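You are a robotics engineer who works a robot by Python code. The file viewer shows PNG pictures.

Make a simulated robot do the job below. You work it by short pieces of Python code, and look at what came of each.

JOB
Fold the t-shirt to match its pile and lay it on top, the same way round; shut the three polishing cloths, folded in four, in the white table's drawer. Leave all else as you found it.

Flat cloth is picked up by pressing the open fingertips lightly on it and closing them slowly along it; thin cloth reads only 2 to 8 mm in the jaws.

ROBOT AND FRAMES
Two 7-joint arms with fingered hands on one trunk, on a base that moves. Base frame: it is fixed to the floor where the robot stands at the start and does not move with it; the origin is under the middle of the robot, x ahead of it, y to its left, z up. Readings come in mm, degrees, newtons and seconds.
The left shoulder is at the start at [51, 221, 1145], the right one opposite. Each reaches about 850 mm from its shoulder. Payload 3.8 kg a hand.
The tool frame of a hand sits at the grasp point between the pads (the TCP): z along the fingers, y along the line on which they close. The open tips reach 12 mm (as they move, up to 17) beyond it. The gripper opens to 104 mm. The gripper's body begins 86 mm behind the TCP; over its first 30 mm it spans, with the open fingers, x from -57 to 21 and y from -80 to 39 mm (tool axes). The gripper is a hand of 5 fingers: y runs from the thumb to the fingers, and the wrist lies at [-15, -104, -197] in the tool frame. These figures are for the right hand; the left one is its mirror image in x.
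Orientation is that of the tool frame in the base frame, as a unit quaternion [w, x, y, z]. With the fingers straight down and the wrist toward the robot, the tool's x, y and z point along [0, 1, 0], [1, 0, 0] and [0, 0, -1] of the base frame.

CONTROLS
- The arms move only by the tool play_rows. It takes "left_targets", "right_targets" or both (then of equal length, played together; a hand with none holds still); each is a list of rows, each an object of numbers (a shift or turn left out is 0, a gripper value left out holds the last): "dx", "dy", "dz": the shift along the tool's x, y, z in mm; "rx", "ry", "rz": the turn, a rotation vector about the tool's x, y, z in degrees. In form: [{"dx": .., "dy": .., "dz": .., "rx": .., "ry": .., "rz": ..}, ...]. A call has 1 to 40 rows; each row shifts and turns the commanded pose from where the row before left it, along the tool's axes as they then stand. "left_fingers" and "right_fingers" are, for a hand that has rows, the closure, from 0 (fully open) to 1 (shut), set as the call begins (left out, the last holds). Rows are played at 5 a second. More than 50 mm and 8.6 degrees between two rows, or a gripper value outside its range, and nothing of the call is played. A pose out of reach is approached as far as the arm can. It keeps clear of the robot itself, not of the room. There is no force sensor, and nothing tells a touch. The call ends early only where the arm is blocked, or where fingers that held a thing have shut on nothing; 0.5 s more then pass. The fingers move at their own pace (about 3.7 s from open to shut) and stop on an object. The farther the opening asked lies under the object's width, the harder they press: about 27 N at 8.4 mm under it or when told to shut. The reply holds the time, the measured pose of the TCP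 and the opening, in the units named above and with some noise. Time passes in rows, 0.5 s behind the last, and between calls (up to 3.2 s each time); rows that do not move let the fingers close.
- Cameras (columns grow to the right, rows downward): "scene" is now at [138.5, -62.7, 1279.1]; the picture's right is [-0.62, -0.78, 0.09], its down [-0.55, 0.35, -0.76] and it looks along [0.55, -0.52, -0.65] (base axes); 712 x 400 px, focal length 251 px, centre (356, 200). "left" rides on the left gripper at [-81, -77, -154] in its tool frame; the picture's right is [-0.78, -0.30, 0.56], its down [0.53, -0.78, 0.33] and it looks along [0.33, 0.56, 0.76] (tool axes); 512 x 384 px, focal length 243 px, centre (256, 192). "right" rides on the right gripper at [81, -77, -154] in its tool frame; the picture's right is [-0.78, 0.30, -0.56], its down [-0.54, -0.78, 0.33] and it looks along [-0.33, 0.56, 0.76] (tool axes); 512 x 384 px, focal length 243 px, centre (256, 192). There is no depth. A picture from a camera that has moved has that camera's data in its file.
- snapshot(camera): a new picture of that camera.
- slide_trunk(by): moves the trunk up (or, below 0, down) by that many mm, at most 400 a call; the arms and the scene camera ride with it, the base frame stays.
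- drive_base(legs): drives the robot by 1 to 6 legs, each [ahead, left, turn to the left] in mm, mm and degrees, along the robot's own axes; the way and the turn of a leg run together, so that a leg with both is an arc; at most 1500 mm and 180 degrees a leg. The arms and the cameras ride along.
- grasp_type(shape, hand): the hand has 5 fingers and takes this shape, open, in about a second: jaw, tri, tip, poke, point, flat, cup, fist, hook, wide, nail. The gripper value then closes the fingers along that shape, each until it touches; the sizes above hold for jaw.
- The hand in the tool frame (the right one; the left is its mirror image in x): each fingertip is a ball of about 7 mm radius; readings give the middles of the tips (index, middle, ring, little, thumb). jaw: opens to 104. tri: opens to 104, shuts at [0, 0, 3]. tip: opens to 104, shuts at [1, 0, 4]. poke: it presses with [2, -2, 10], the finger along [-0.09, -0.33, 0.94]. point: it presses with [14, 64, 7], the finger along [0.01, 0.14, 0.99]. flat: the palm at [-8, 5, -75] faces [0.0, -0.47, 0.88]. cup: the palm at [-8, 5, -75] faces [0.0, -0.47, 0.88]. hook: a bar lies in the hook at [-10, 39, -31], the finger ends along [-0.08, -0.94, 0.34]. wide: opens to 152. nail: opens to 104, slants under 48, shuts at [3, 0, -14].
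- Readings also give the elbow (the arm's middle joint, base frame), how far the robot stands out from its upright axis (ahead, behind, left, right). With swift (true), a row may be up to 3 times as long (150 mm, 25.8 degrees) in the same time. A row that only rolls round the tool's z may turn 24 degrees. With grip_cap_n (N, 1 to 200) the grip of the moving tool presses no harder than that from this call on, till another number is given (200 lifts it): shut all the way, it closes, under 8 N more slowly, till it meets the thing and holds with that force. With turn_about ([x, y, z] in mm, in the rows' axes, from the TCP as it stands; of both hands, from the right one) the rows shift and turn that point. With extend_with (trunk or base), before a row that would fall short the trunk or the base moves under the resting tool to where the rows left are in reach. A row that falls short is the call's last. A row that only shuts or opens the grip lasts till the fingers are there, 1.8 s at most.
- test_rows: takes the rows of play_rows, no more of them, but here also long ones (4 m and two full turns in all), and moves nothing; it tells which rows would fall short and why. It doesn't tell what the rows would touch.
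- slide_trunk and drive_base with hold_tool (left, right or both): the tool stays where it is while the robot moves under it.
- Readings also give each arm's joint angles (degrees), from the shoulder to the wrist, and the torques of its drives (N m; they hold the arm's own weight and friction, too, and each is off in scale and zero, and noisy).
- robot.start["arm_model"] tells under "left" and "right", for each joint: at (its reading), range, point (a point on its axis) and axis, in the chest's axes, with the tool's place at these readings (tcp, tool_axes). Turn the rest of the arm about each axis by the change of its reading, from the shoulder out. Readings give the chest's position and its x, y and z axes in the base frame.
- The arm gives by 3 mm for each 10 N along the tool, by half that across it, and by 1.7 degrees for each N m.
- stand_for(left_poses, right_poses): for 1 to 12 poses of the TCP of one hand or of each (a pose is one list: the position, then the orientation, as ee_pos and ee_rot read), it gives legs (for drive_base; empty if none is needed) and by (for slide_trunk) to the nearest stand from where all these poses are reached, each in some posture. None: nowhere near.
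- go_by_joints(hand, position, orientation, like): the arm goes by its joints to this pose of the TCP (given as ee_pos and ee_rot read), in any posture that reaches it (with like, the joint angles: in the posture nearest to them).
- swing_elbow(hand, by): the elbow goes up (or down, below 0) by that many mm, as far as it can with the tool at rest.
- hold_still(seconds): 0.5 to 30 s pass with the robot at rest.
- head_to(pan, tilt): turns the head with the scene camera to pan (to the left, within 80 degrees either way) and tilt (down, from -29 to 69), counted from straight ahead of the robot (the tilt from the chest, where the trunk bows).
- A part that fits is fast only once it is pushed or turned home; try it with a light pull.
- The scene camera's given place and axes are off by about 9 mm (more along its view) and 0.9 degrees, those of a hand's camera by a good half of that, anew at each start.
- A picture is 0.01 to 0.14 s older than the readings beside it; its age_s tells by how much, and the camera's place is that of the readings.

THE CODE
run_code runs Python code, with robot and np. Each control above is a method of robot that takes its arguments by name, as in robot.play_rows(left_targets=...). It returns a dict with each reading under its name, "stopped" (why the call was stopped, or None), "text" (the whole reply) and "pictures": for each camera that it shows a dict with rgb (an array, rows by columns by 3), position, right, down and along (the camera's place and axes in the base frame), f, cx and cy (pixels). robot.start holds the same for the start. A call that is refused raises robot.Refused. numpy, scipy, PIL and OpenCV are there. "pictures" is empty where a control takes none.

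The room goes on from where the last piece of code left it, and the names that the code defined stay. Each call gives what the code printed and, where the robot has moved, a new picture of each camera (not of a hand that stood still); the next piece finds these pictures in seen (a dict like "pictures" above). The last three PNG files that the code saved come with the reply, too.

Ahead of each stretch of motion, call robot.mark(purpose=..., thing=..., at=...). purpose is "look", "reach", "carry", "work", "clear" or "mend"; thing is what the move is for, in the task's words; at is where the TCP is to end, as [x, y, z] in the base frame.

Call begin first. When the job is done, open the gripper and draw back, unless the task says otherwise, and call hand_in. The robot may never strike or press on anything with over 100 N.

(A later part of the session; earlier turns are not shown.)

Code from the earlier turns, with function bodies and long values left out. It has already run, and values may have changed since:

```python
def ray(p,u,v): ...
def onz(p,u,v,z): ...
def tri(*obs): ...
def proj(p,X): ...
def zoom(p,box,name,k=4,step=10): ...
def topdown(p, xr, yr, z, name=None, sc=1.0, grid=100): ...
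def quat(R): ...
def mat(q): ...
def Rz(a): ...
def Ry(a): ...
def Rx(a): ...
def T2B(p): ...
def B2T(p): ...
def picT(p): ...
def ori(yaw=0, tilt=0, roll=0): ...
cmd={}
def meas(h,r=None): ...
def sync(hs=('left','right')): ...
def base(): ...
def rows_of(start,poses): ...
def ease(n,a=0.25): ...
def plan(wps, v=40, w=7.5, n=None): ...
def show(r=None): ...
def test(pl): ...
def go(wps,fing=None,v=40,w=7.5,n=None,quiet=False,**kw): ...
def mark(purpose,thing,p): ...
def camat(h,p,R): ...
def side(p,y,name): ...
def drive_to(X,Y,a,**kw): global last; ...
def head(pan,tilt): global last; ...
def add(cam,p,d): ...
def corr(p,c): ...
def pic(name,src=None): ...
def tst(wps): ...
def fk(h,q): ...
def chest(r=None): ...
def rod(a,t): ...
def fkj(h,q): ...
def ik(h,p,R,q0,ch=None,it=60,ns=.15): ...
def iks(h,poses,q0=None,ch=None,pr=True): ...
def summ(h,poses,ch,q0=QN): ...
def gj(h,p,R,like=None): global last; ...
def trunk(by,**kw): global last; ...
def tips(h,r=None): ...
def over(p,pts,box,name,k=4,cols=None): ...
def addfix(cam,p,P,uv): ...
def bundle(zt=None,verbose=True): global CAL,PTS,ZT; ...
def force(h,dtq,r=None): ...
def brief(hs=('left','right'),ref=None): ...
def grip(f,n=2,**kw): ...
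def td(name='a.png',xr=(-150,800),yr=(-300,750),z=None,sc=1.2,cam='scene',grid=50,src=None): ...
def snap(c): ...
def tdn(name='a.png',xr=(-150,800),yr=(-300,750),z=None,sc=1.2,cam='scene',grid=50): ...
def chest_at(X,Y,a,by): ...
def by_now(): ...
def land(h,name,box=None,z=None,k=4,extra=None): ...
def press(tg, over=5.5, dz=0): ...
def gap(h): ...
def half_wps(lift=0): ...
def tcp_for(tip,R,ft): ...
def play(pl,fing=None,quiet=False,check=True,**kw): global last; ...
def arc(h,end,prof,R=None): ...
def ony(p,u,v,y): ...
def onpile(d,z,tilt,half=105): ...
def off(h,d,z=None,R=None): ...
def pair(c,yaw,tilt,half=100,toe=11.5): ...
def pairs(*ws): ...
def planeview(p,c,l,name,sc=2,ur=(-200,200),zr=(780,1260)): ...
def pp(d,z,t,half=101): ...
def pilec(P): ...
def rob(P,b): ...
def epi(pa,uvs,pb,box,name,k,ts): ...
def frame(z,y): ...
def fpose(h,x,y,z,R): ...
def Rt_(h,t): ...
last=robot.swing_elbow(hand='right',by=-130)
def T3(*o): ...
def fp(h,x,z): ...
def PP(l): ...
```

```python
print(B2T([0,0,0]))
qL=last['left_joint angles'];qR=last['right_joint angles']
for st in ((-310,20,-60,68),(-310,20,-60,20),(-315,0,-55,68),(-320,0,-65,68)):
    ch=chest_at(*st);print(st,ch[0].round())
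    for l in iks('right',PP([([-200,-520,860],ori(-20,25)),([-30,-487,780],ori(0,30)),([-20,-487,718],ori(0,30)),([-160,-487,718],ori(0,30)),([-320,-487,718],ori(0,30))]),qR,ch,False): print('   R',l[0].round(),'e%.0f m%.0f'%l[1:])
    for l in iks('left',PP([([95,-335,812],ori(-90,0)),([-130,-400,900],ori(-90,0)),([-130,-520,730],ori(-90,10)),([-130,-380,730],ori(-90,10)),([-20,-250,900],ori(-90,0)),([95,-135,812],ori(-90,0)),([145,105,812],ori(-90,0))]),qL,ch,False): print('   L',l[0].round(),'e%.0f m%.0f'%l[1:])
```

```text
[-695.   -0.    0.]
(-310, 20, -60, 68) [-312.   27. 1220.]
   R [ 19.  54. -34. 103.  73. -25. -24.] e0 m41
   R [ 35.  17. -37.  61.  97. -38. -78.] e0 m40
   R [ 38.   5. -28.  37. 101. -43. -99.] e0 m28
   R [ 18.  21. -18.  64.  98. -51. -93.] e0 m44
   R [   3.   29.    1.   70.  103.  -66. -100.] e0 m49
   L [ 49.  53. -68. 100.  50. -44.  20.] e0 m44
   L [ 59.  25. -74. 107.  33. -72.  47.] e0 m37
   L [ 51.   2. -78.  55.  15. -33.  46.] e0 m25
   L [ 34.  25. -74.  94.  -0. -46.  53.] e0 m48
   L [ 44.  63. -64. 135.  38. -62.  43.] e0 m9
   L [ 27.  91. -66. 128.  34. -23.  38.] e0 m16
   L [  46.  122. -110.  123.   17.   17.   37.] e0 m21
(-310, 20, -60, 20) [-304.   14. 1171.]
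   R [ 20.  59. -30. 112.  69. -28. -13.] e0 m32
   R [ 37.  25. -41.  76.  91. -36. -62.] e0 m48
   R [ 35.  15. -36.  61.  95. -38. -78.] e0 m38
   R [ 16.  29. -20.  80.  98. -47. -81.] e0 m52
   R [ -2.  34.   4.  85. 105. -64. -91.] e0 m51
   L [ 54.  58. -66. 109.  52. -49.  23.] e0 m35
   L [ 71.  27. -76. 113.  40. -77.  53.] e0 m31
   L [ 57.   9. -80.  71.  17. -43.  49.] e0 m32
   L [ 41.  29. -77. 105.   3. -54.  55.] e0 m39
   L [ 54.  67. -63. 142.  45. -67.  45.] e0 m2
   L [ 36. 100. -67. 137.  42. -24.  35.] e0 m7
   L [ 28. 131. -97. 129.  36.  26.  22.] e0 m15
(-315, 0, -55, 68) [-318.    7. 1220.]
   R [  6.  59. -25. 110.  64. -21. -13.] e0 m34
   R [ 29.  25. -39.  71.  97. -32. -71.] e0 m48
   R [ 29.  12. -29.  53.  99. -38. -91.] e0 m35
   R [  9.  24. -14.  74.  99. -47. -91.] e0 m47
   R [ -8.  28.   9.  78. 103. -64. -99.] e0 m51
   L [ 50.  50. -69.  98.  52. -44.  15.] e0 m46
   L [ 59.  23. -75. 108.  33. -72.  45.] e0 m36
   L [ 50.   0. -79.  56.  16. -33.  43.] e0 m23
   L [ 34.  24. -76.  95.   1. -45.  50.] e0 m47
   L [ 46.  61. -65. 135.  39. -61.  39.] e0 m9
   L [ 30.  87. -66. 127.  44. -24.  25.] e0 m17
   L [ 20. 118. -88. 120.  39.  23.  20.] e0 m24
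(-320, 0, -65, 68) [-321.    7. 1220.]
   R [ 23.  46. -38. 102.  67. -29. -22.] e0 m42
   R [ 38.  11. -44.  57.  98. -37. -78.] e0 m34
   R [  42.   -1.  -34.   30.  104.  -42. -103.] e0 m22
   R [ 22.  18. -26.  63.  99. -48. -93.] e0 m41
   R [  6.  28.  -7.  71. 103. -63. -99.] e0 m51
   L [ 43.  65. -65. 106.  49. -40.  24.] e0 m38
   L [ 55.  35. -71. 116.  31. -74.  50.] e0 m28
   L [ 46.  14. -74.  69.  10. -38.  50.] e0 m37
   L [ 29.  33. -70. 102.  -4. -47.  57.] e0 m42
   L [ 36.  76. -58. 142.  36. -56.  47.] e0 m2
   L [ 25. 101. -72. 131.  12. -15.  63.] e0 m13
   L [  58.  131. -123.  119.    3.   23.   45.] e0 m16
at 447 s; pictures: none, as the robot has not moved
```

```python
mark('reach','drawer handle',[-20,-487,718])
drive_to(-318,12,-54)
p=tdn('a.png',xr=(-600,400),yr=(-900,300),z=724,sc=0.9)
```

```text
t 449.6 stopped None base [-315.7   10.8  -54.4] chest [-322.8   17.7 1220.2] bow 4.2 [-291.0, 165.0] out [520.0, 340.0, 460.0, 510.0]
left [ -48.2 -349.6  889.5] err [0. 0. 0.] 0.0deg w 31.3 q [59.0, 38.1, -68.7, 94.4, 95.3, -56.6, -49.2] tq [14.09, 0.07, 9.09, 4.03, 0.63, 0.57, -0.17] elb [ 130.3   37.9 1083.9]
right [-462.9 -552.7  914.4] err [0. 0. 0.] 0.0deg w 27.9 q [-46.7, 44.9, 43.3, 125.9, 57.1, -42.0, 2.4] tq [2.15, 7.07, 6.59, 4.27, 0.0, 0.85, -0.01] elb [-737.6 -160.6 1079.1]
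at 450 s; pictures: scene, right, left, a.png
```

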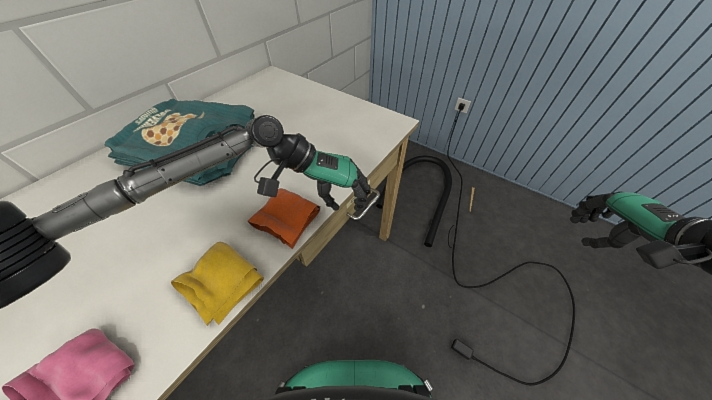

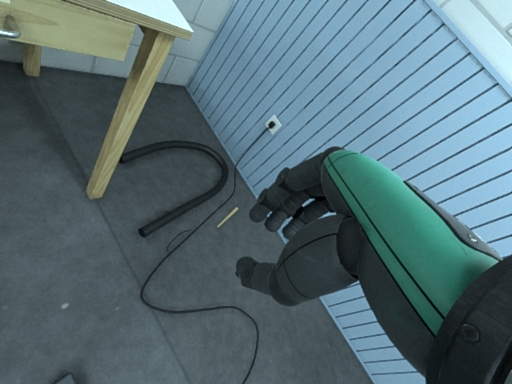

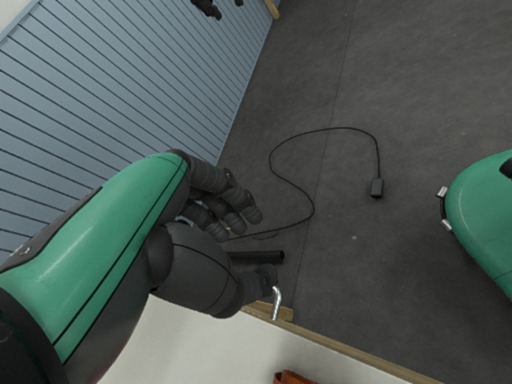

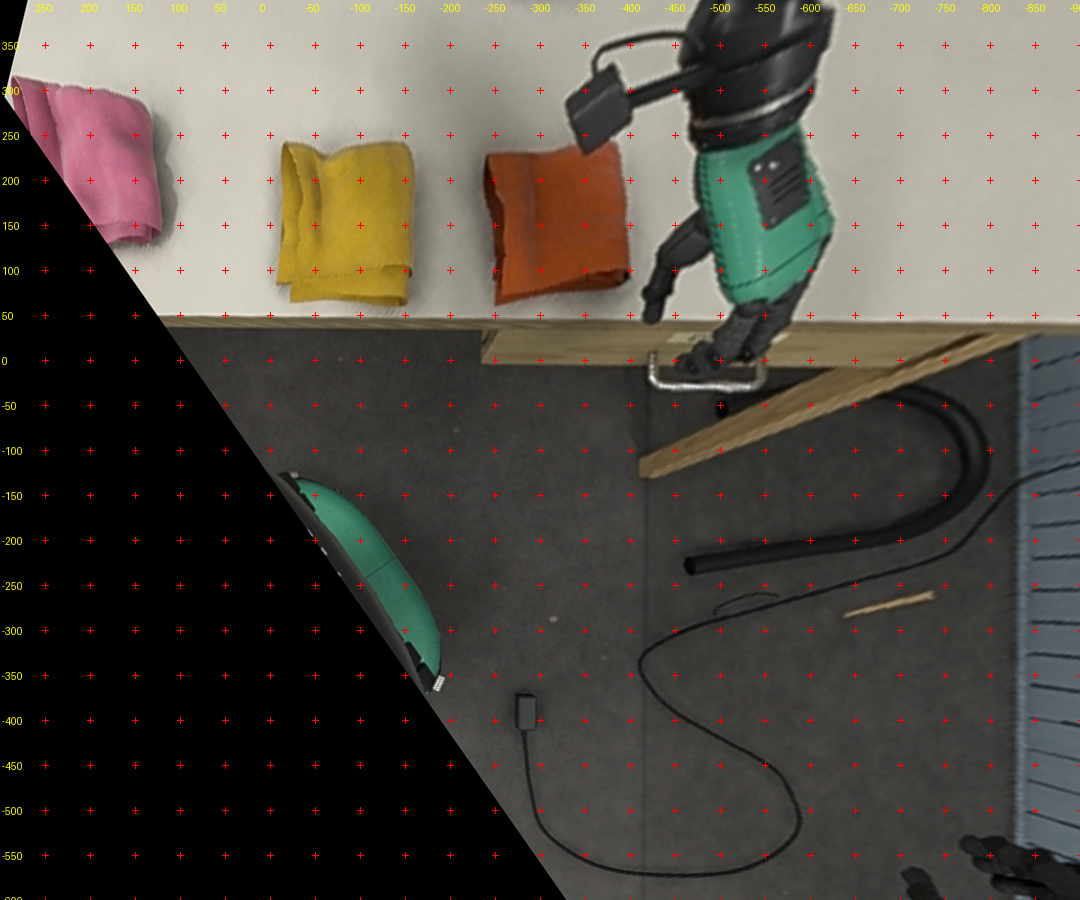

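```python
W={'right':[([-250,-525,872],ori(-22,24)),([-32,-482,782],ori(0,28))],'left':[([30,-335,900],ori(-116,4)),([98,-335,890],ori(-88,0))]}
_=iks('right',PP(W['right']))
go(W,v=36,fing={'right':0.72,'left':0.56})
pr_=snap('right');zoom(pr_,(100,170,360,384),'a.png',4)
p=snap('scene');zoom(p,(290,150,420,270),'b.png',7)
```

```text
r [-250. -525.  872.] q [ -5.  67. -15. 113.  74. -18. -17.] err 0 margin 31 elb [-689. -305. 1091.] wr [-419. -473. 1010.]
r [ -32. -482.  782.] q [ 30.  24. -37.  71.  92. -34. -67.] err 0 margin 47 elb [-482. -317.  981.] wr [-217. -497.  907.]
t 453.4 stopped None base [-315.6   11.1  -54.4] chest [-322.    18.7 1220.2] bow 4.2 [-291.0, 165.0] out [620.0, 340.0, 510.0, 400.0]
left [  98.7 -334.4  889.9] err [ 0.7  0.6 -0.1] 0.4deg w 43.9 q [59.2, 51.1, -68.4, 102.7, 57.4, -52.6, 18.2] tq [14.13, 1.5, 9.92, 3.6, -0.29, 0.64, -0.02] elb [ 152.7   96.4 1109. ]
right [ -30.7 -481.3  782.1] err [1.3 0.7 0.1] 0.2deg w 27.9 q [29.4, 23.7, -36.2, 71.3, 90.2, -34.6, -66.3] tq [13.39, 1.63, 4.64, 6.85, 0.57, 0.42, -0.02] elb [-481.  -314.   978.9]
at 453 s; pictures: scene, right, left, a.png, b.png
```

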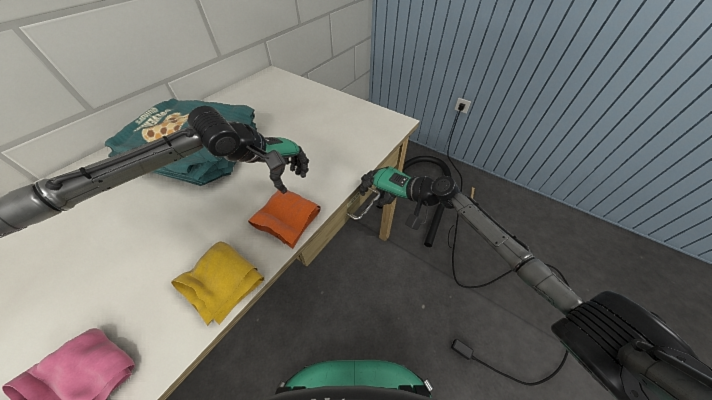

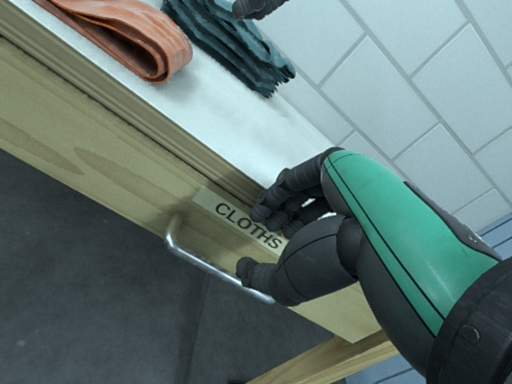

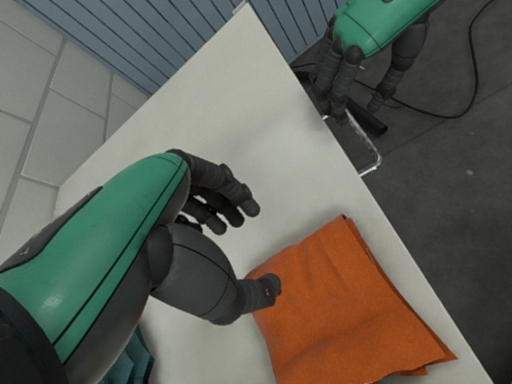

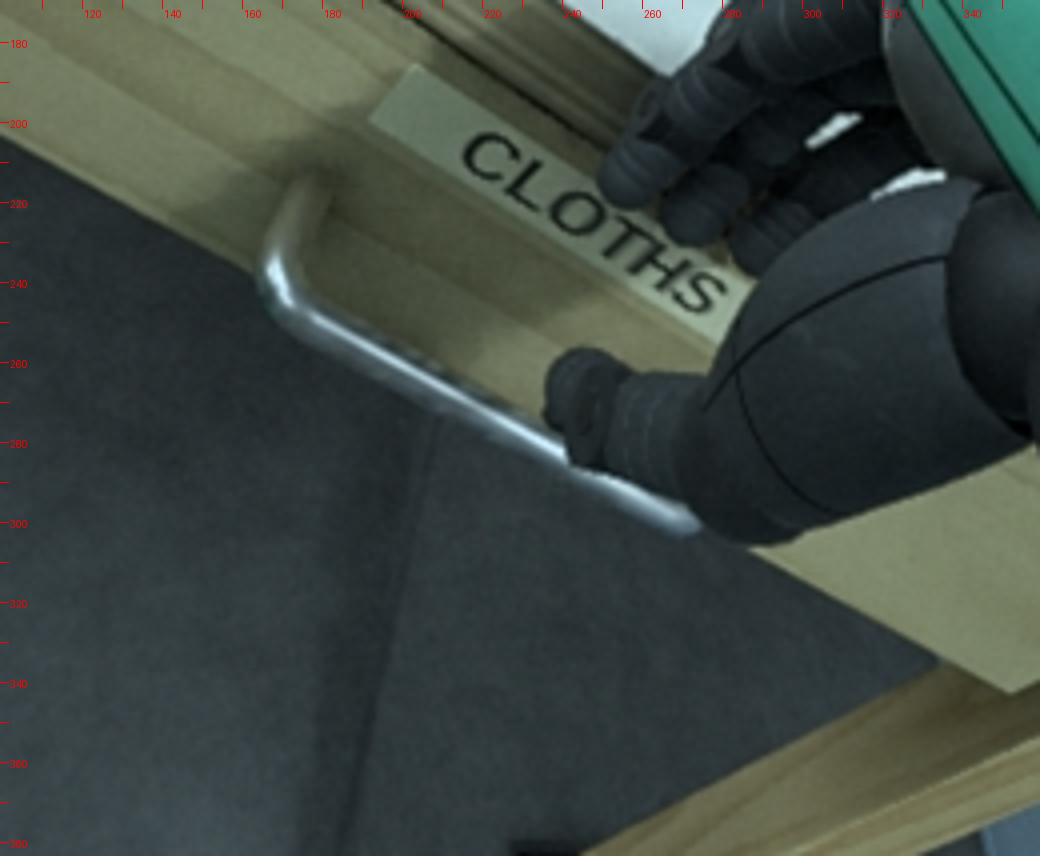

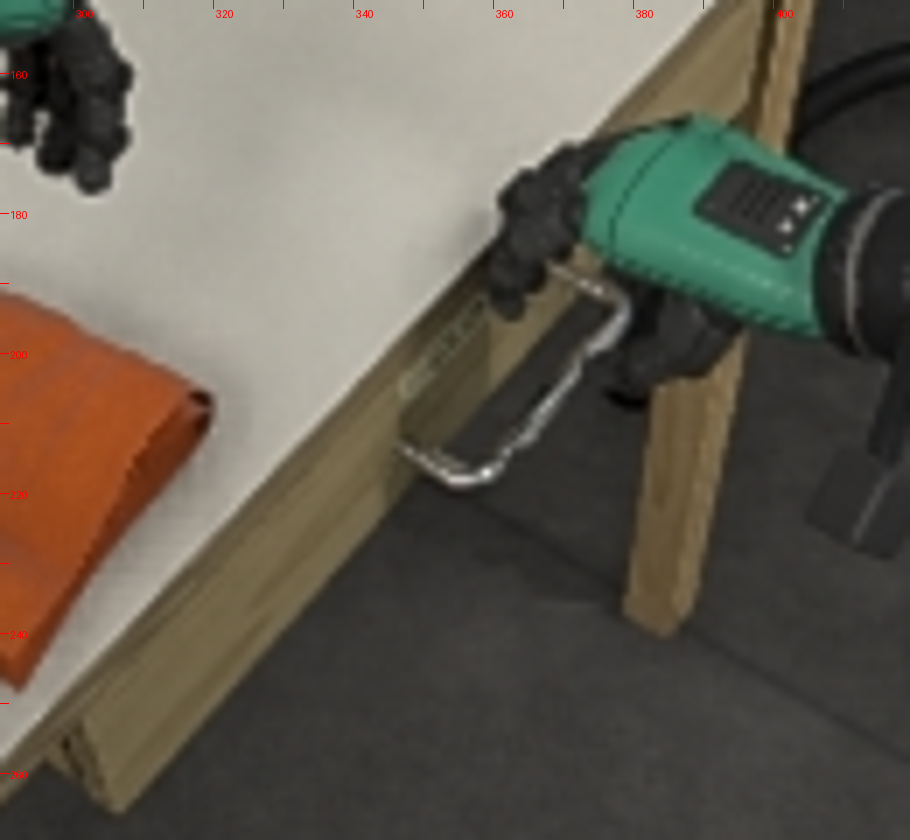

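```python
pl_=snap('left');zoom(pl_,(300,90,400,190),'a.png',8)
def plane(pic_,a,b):
    o,d1=ray(pic_,*a);_,d2=ray(pic_,*b);n=np.cross(d1,d2);n/=np.linalg.norm(n);return n,n@o
Ps={'r':plane(pr_,(180,253),(240,283)),'s':plane(p,(360,215.5),(376,197.5)),'l':plane(pl_,(378,157),(348,113))}
import itertools
for a,b in itertools.combinations(Ps,2):
    A=np.array([Ps[a][0],Ps[b][0],[0,1,0]]);print(a,b,np.linalg.solve(A,[Ps[a][1],Ps[b][1],-485]).round(1),np.cross(Ps[a][0],Ps[b][0]).round(3))
print('root',tri((pr_,178,215),(p,347,213.5)))
print(tips('right'))
```

```text
r s [ -31.6 -485.   732.6] [ 0.   0.3 -0. ]
r l [ -27.8 -485.   728.4] [ 0.   0.7 -0. ]
s l [ -28.2 -485.   724.3] [ 0.   0.5 -0. ]
root (array([   9.5, -426.1,  726.4]), [3.3, 3.3])
[[  -9.9 -475.5  788. ]
 [  -9.2 -491.9  788.3]
 [ -11.7 -507.8  792.7]
 [ -15.6 -523.5  803.5]
 [ -50.5 -481.1  768.3]]
at 453 s; pictures: a.png
```

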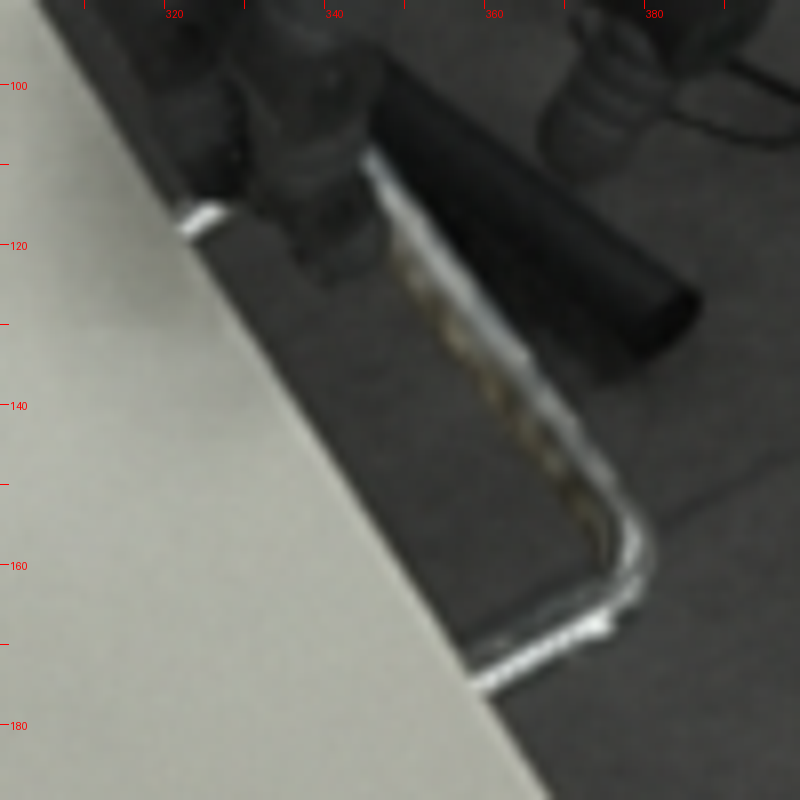

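```python
mark('reach','drawer handle',[-24,-478,720])
go({'right':[([-27,-478,745],ori(0,28)),([-25,-478,720],ori(0,28))]},v=14,quiet=True);brief(['right'])
pr_=snap('right');zoom(pr_,(130,150,360,340),'a.png',4)
grip({'right':1.0},n=6,grip_cap_n=200);brief(['right']);print(tips('right'))
pr_=snap('right');zoom(pr_,(130,150,360,340),'b.png',4)
```

```text
r [ -24.1 -477.3  720.6] err [0.9 0.7 0.6] w 27.9 tq [13.41, 0.89, 2.9, 6.56, 0.54, 0.14, 0.02] tipz [4.5, 4.5, -0.5, -11.9, 3.0] 
r [ -22.7 -477.3  719.1] err [ 2.3  0.7 -0.9] w 0.0 tq [14.31, 2.06, 4.13, 6.43, 1.12, -0.15, 0.44] tipz [4.0, 3.3, -1.2, -12.8, 2.3] 
[[ -15.4 -471.7  718.3]
 [ -16.7 -488.6  718.6]
 [ -13.7 -504.2  725.5]
 [ -22.7 -520.7  734. ]
 [ -25.9 -476.3  714.8]]
at 457 s; pictures: scene, right, a.png, b.png
```

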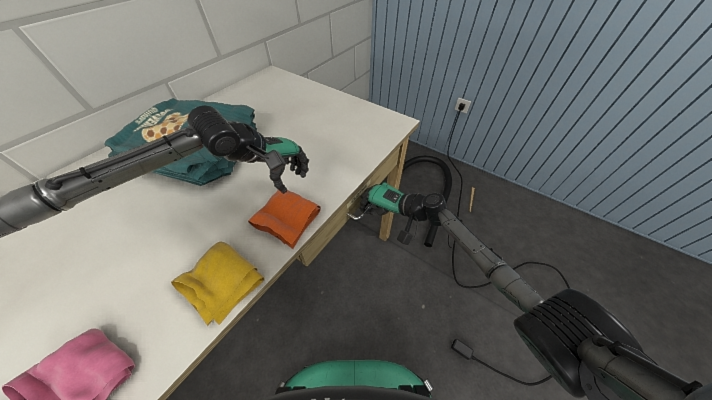

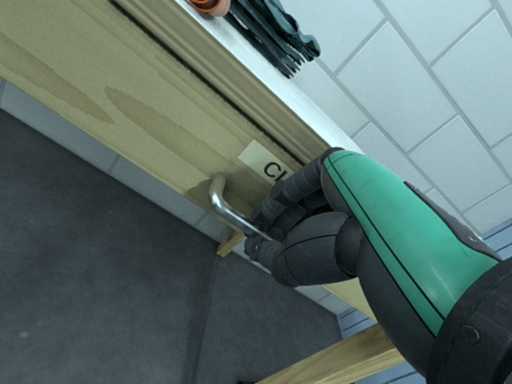

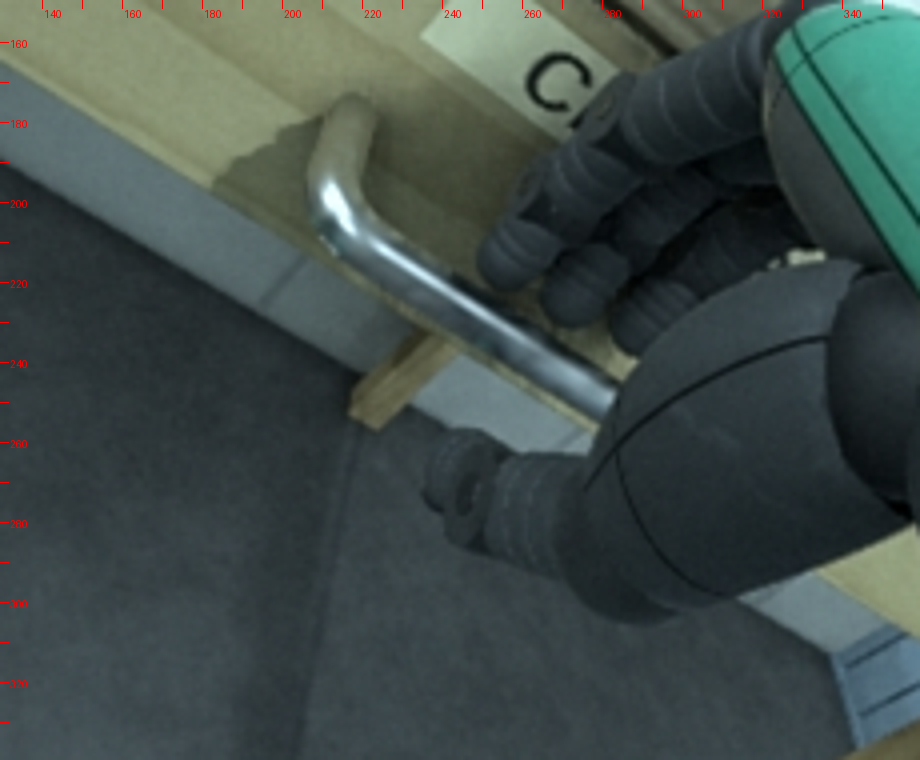

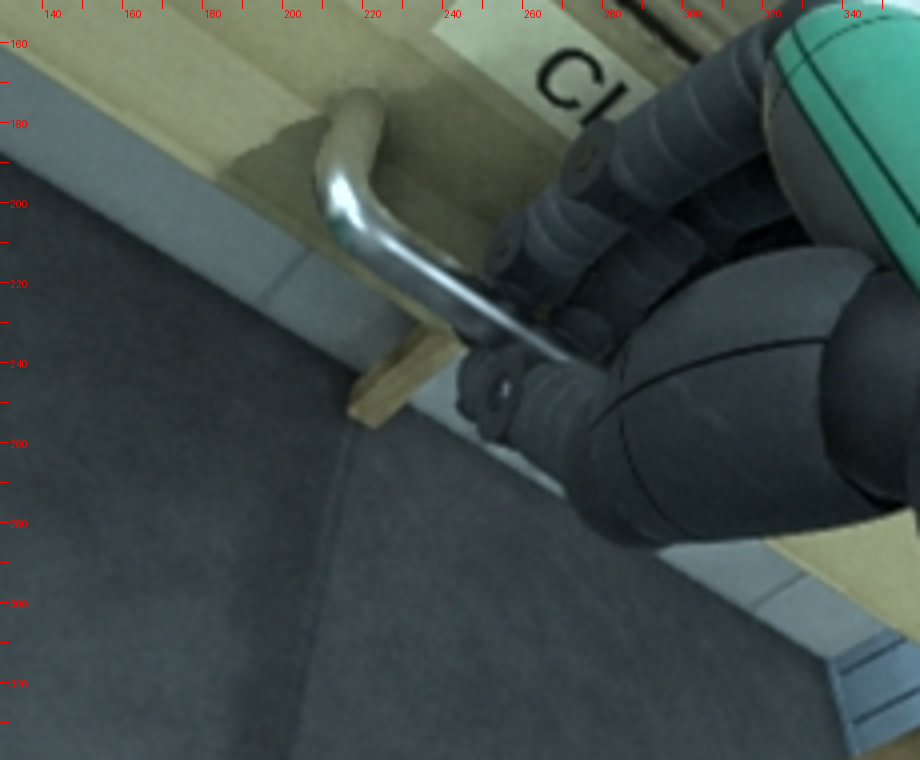

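```python
mark('work','drawer',[-255,-478,720])
go({'right':[([-60,-478,720],ori(0,28))]},v=10,quiet=True);brief(['right']);print(tips('right'))
e=np.linalg.norm(meas('right')[0]-cmd['right'][0])
if e<7:
    go({'right':[([-215,-477,720],ori(0,28))]},v=20,quiet=True);brief(['right']);print(tips('right'))
p=tdn('a.png',xr=(-400,200),yr=(-850,-150),z=712,sc=1.4)
```

```text
r [ -56.9 -477.2  718.9] err [ 3.1  0.8 -1.1] w 0.0 tq [12.5, 4.21, 4.79, 5.44, 0.91, -0.16, 0.47] tipz [4.2, 4.3, -0.3, -12.8, 2.3] 
[[ -48.9 -470.6  718.2]
 [ -50.7 -487.5  717.4]
 [ -48.7 -505.5  723.9]
 [ -56.9 -520.5  734. ]
 [ -60.1 -476.2  714.6]]
r [-211.3 -475.7  719.4] err [ 3.7  1.3 -0.6] w 0.0 tq [8.46, 8.96, 6.77, 4.66, 0.99, 0.05, 0.37] tipz [4.3, 3.9, 0.4, -12.8, 2.3] 
[[-202.6 -471.2  719.1]
 [-205.1 -487.   718.4]
 [-202.  -502.9  724.2]
 [-211.2 -519.   734.5]
 [-214.5 -474.7  715.1]]
at 461 s; pictures: scene, right, a.png
```

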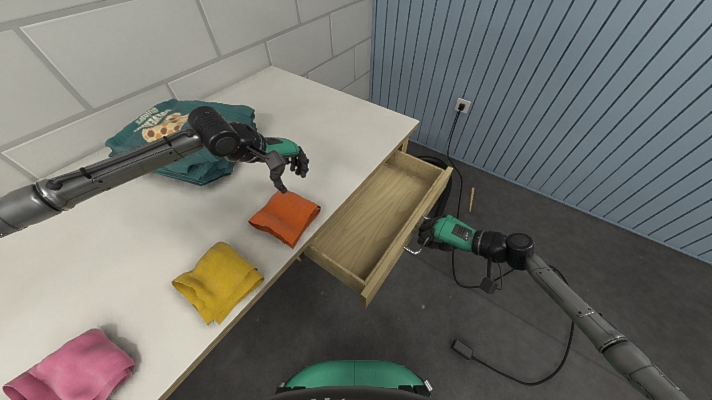

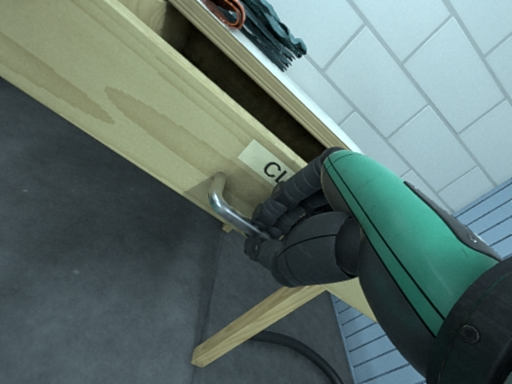

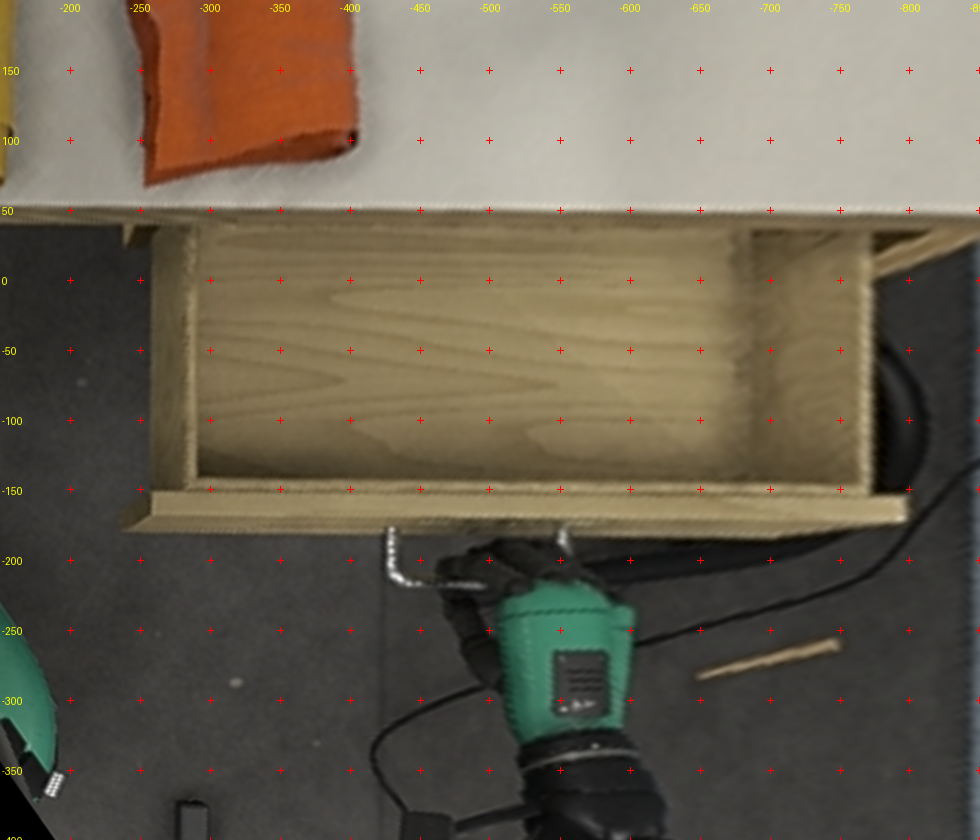

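```python
pr_=snap('right');pl_=snap('left');p=snap('scene')
q=dict(pr_);q['rgb']=np.clip(255*(pr_['rgb']/255.)**0.45,0,255).astype(np.uint8)
zoom(q,(80,0,340,170),'a.png',4)
zoom(p,(280,135,470,320),'b.png',5)
zoom(pl_,(260,20,512,300),'c.png',4)
```

```text
at 461 s; pictures: a.png, b.png, c.png
```

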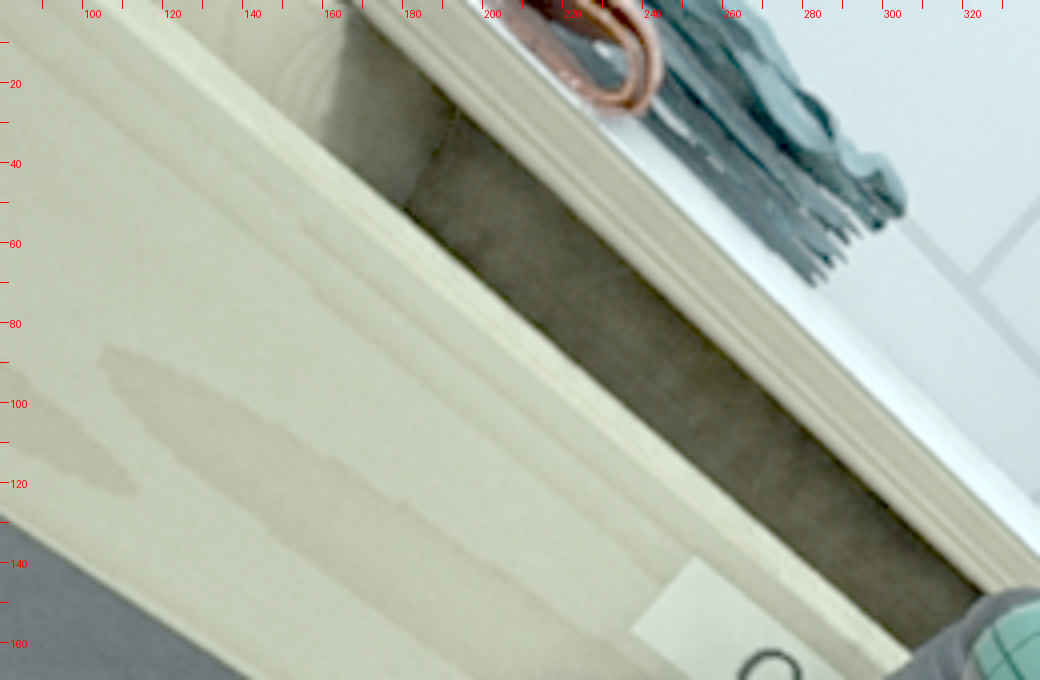

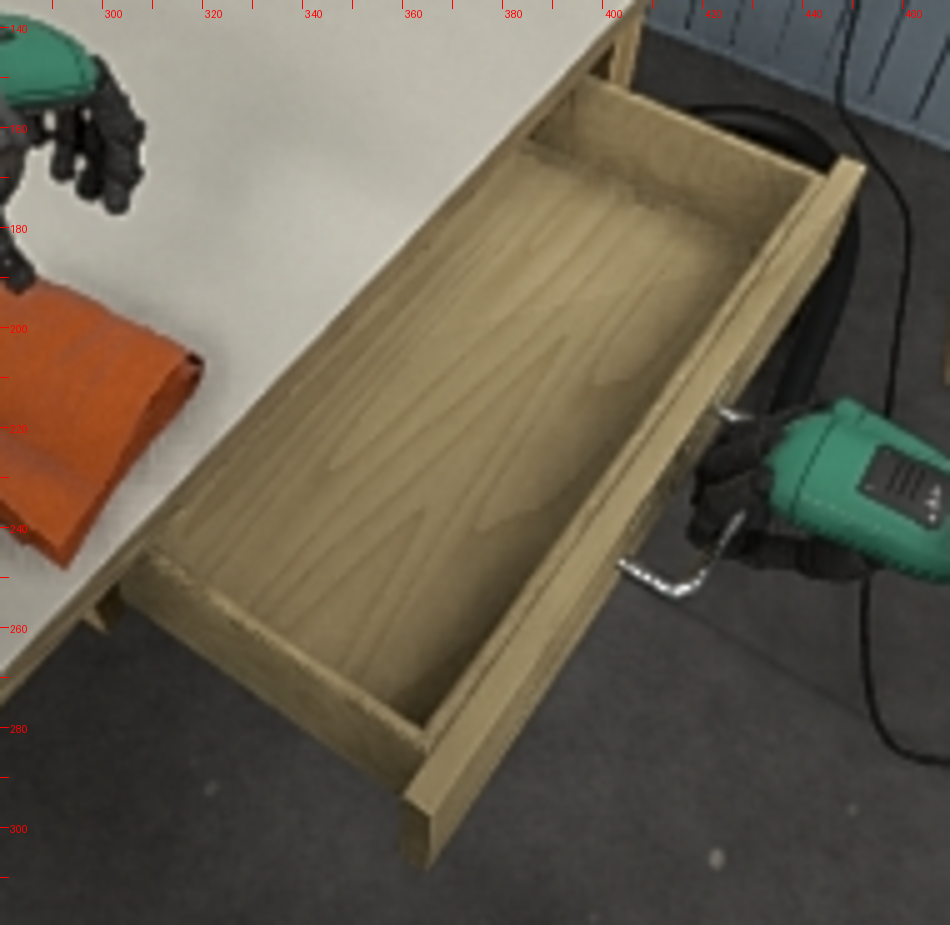

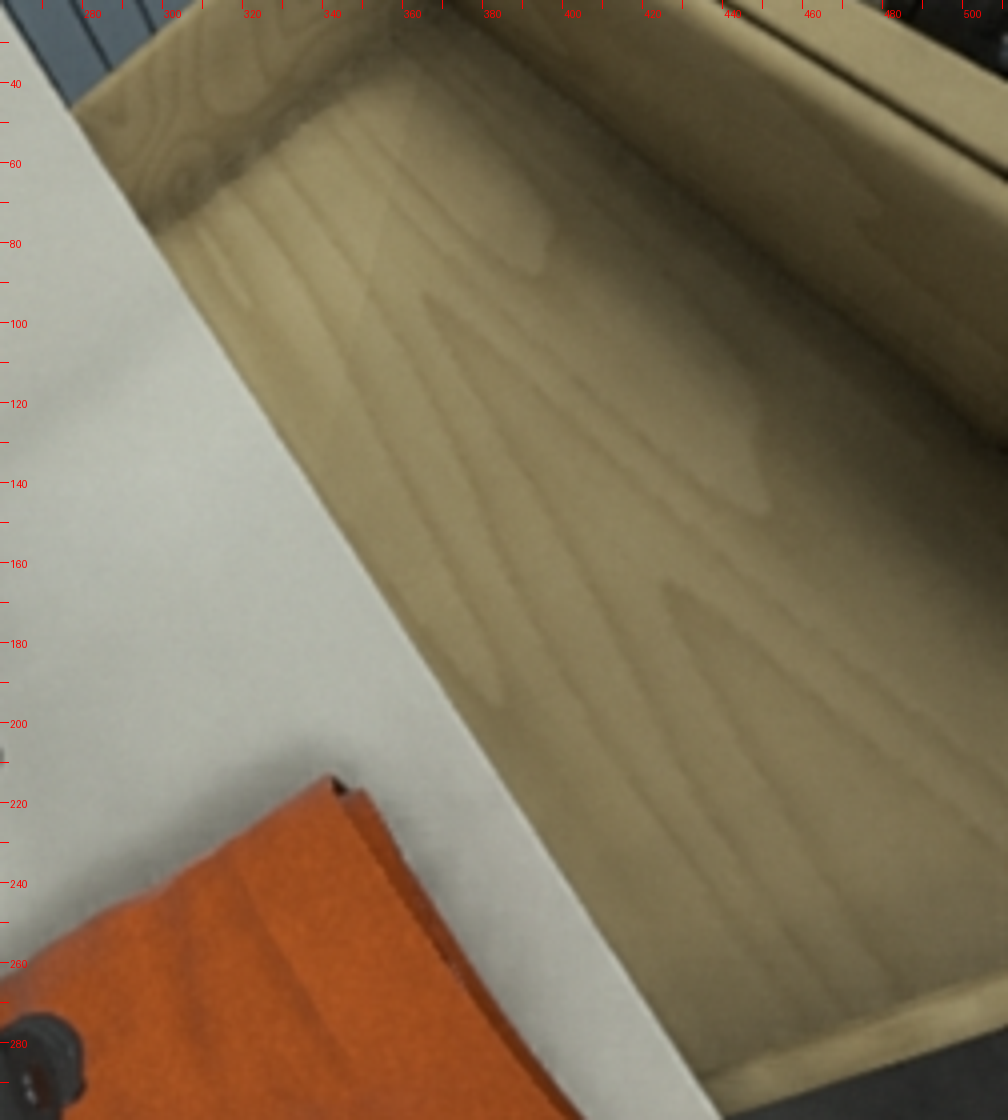

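```python
for a,b in (((366,93),(392.5,202)),((426.5,166),(364.5,236.5)),((451,147.5),(375.5,240)),((394,88),(398.5,211.5)),((385,196),(346,228))):
    print('floor',tri((pl_,*a),(p,*b)))
for z in (765,770,775):
    print(z,'near-left inner top',onz(p,365,280,z).round(),'far inner top',onz(p,441.5,171.5,z).round(),'panel corners',onz(p,360.5,294,z).round(),onz(p,452.5,168.5,z).round())
Pa=plane(pl_,(436,290),(511,262));Pb=plane(p,(312,245),(364,280))
print('left wall inner top',np.linalg.solve(np.array([Pa[0],Pb[0],[1,0,0]]),[Pa[1],Pb[1],-80]))
Pa=plane(pl_,(277,47),(310,20));Pb=plane(p,(397,150),(443,170))
print('right wall top',np.linalg.solve(np.array([Pa[0],Pb[0],[1,0,0]]),[Pa[1],Pb[1],-80]))
o,d=ray(pr_,188,38)
for Y in (-268,-272,-276): print('back corner',(o+d*(Y-o[1])/d[1]).round())
o,d=ray(pr_,194,27);print('table underside edge',(o+d*(10-o[0])/d[0]).round())
```

```text
floor (array([ -71.6, -556.6,  700.2]), [1.1, 1.1])
floor (array([ -67.8, -402. ,  697.8]), [0.3, 0.3])
floor (array([-100.6, -407.9,  701.4]), [0.9, 0.9])
floor (array([-104.7, -536. ,  697.9]), [0.6, 0.6])
floor (array([  -7.7, -392.8,  698.5]), [1.7, 1.7])
765 near-left inner top [-152. -275.  765.] far inner top [-157. -700.  765.] panel corners [-161. -244.  765.] [-180. -732.  765.]
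770 near-left inner top [-153. -274.  770.] far inner top [-157. -694.  770.] panel corners [-162. -242.  770.] [-180. -726.  770.]
775 near-left inner top [-154. -272.  775.] far inner top [-158. -689.  775.] panel corners [-163. -241.  775.] [-181. -721.  775.]
left wall inner top [ -80.  -271.8  771.9]
right wall top [ -80.  -695.4  777.7]
back corner [ 263. -268.  724.]
back corner [ 243. -272.  727.]
back corner [ 223. -276.  730.]
table underside edge [  10. -319.  778.]
at 461 s; pictures: none, as the robot has not moved
```

```python
mark('work','drawer',[-335,-476,720])
for X in (-280,-308,-335):
    go({'right':[([X,-476,720],ori(0,28))]},v=14,quiet=True);brief(['right'])
    if meas('right')[0][0]-X>7: print('stop reached');break
p=tdn('a.png',xr=(-450,150),yr=(-850,-150),z=770,sc=1.4)
```

```text
r [-277.  -474.8  719.7] err [ 3.   1.2 -0.3] w 0.0 tq [5.87, 10.05, 6.59, 3.96, 0.92, -0.22, 0.5] tipz [4.3, 3.9, 0.4, -12.8, 1.5] 
r [-304.6 -475.7  719.6] err [ 3.4  0.3 -0.4] w 0.0 tq [4.14, 10.41, 6.42, 3.8, 0.99, -0.59, 0.39] tipz [4.2, 3.9, 0.4, -11.9, 2.2] 
r [-331.7 -475.3  719.6] err [ 3.3  0.7 -0.4] w 0.0 tq [3.96, 10.86, 6.33, 3.71, 0.93, -0.58, 0.45] tipz [4.2, 3.9, -0.1, -11.9, 2.2]
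at 465 s; pictures: scene, right, a.png
```

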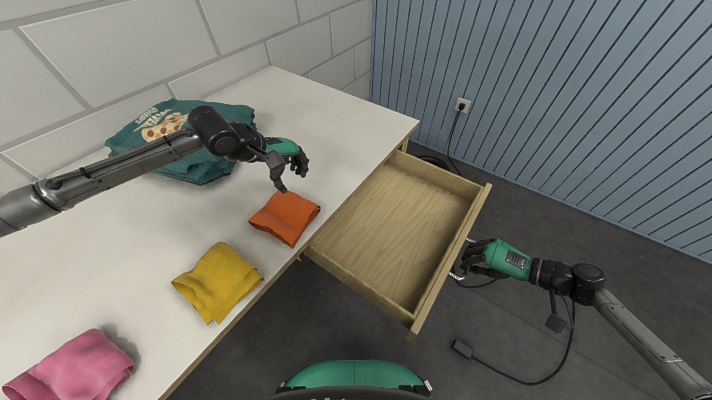

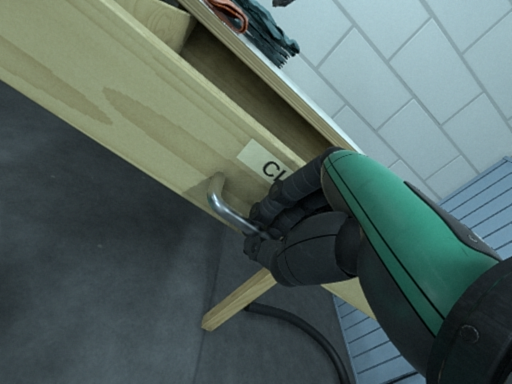

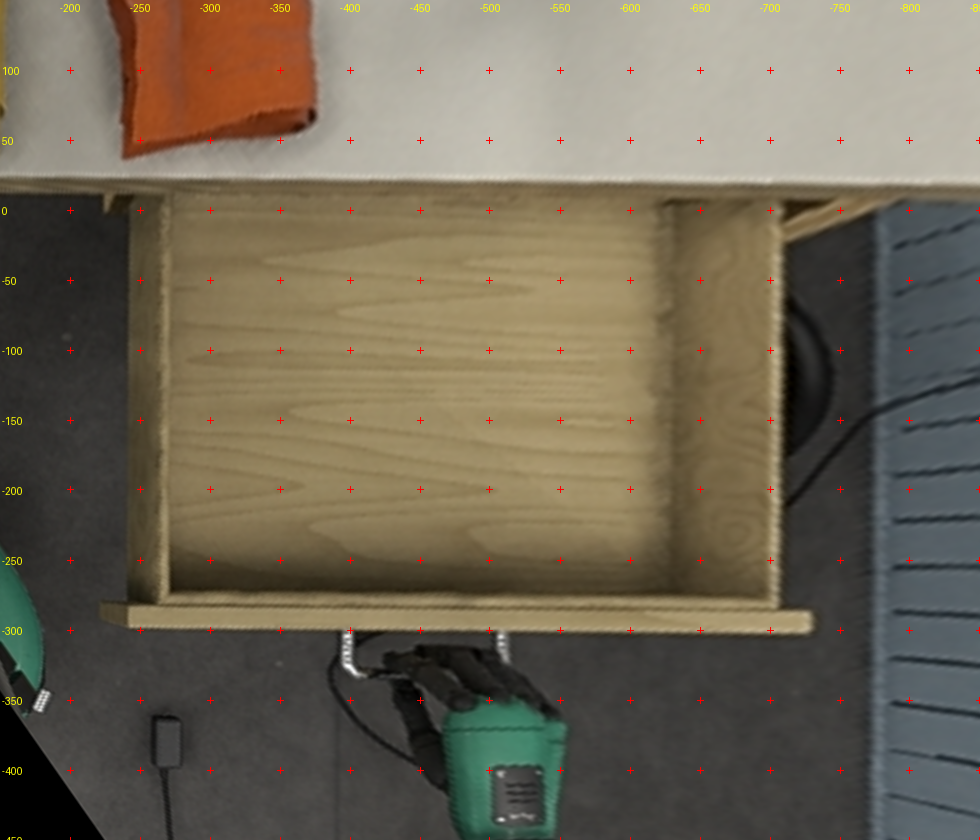

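```python
sync(['left'])
PLl=[([100,-338,812],ori(-84,-2)),([95,-338,930],ori(-85,0)),([-95,-430,925],ori(-90,5)),([-95,-460,815],ori(-90,10)),([-95,-545,716],ori(-90,20))]
_=iks('left',PP(PLl));test(plan({'left':PLl}))
pl_=snap('left');topdown(pl_,(0,220),(-420,-200),ZT+16,'a.png',3.5,20)
print(tips('left'))
```

```text
l [ 100. -338.  812.] q [ 52.  45. -69.  94.  48. -48.  21.] err 0 margin 50 elb [ 135.   83. 1074.] wr [ 105. -239. 1013.]
l [  95. -338.  930.] q [ 60.  51. -64. 106.  56. -59.  22.] err 0 margin 38 elb [ 155.   92. 1113.] wr [ 101. -233. 1127.]
l [ -95. -430.  925.] q [ 63.  23. -74. 102.  36. -65.  41.] err 0 margin 42 elb [  95.  -32. 1079.] wr [ -80. -309. 1112.]
l [ -95. -460.  815.] q [ 52.  18. -76.  86.  21. -47.  41.] err 0 margin 41 elb [  57.  -26. 1029.] wr [ -80. -323.  991.]
l [ -95. -545.  716.] q [ 49.  -7. -75.  36.   2. -13.  49.] err 0 margin 16 elb [ -48.  -90. 1019.] wr [ -80. -379.  866.]
['every row is in reach']
[[  94.1 -364.6  885.7]
 [ 111.2 -364.5  885.6]
 [ 126.9 -363.6  891. ]
 [ 143.  -365.1  903. ]
 [  98.2 -304.1  886.6]]
at 465 s; pictures: scene, a.png
```

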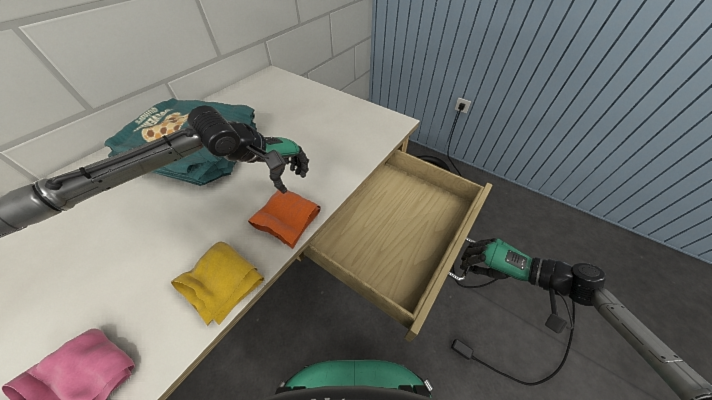

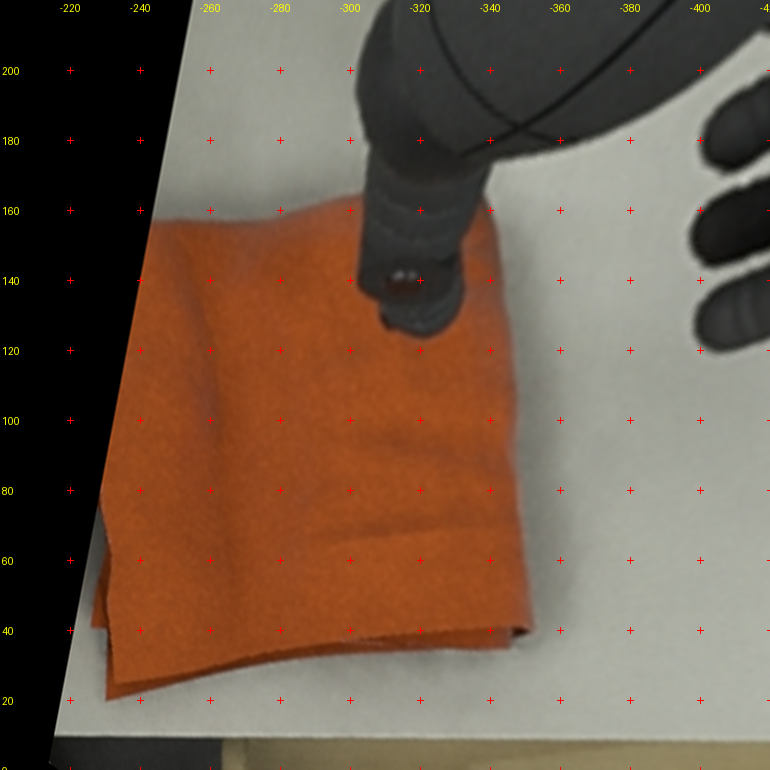

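```python
mark('reach','orange polishing cloth',[96,-336,812])
go({'left':[([96,-336,838],ori(-86,-2))]},v=18,quiet=True)
press({'left':(96,-336,ori(-86,-2))},over=3.5,dz=1.5)
land('left','a.png',z=ZT+4)
grip({'left':1.0},n=10,grip_cap_n=12)
print(gap('left'));brief(['left'])
mark('carry','orange polishing cloth',[-95,-545,716])
go({'left':[([96,-332,850],ori(-86,0)),([80,-335,925],ori(-88,2))]},v=18,quiet=True);print(gap('left'))
zoom(snap('left'),(160,110,460,384),'b.png',3)
p=snap('scene');zoom(p,(220,110,360,260),'c.png',6)
```

```text
pressed by {'left': np.float64(2.7)} {'left': np.float64(812.2)}
([16.6, 21.2], 16.8)
l [  95.5 -336.2  812.9] err [-0.5 -0.2  2.1] w 0.0 tq [11.36, 1.75, 6.7, 2.61, -0.17, 0.26, -0.12] tipz [3.4, 5.4, -0.1, -11.9, 3.7] 
([15.2, 18.1], 14.5)
at 475 s; pictures: scene, left, a.png, b.png, c.png
```

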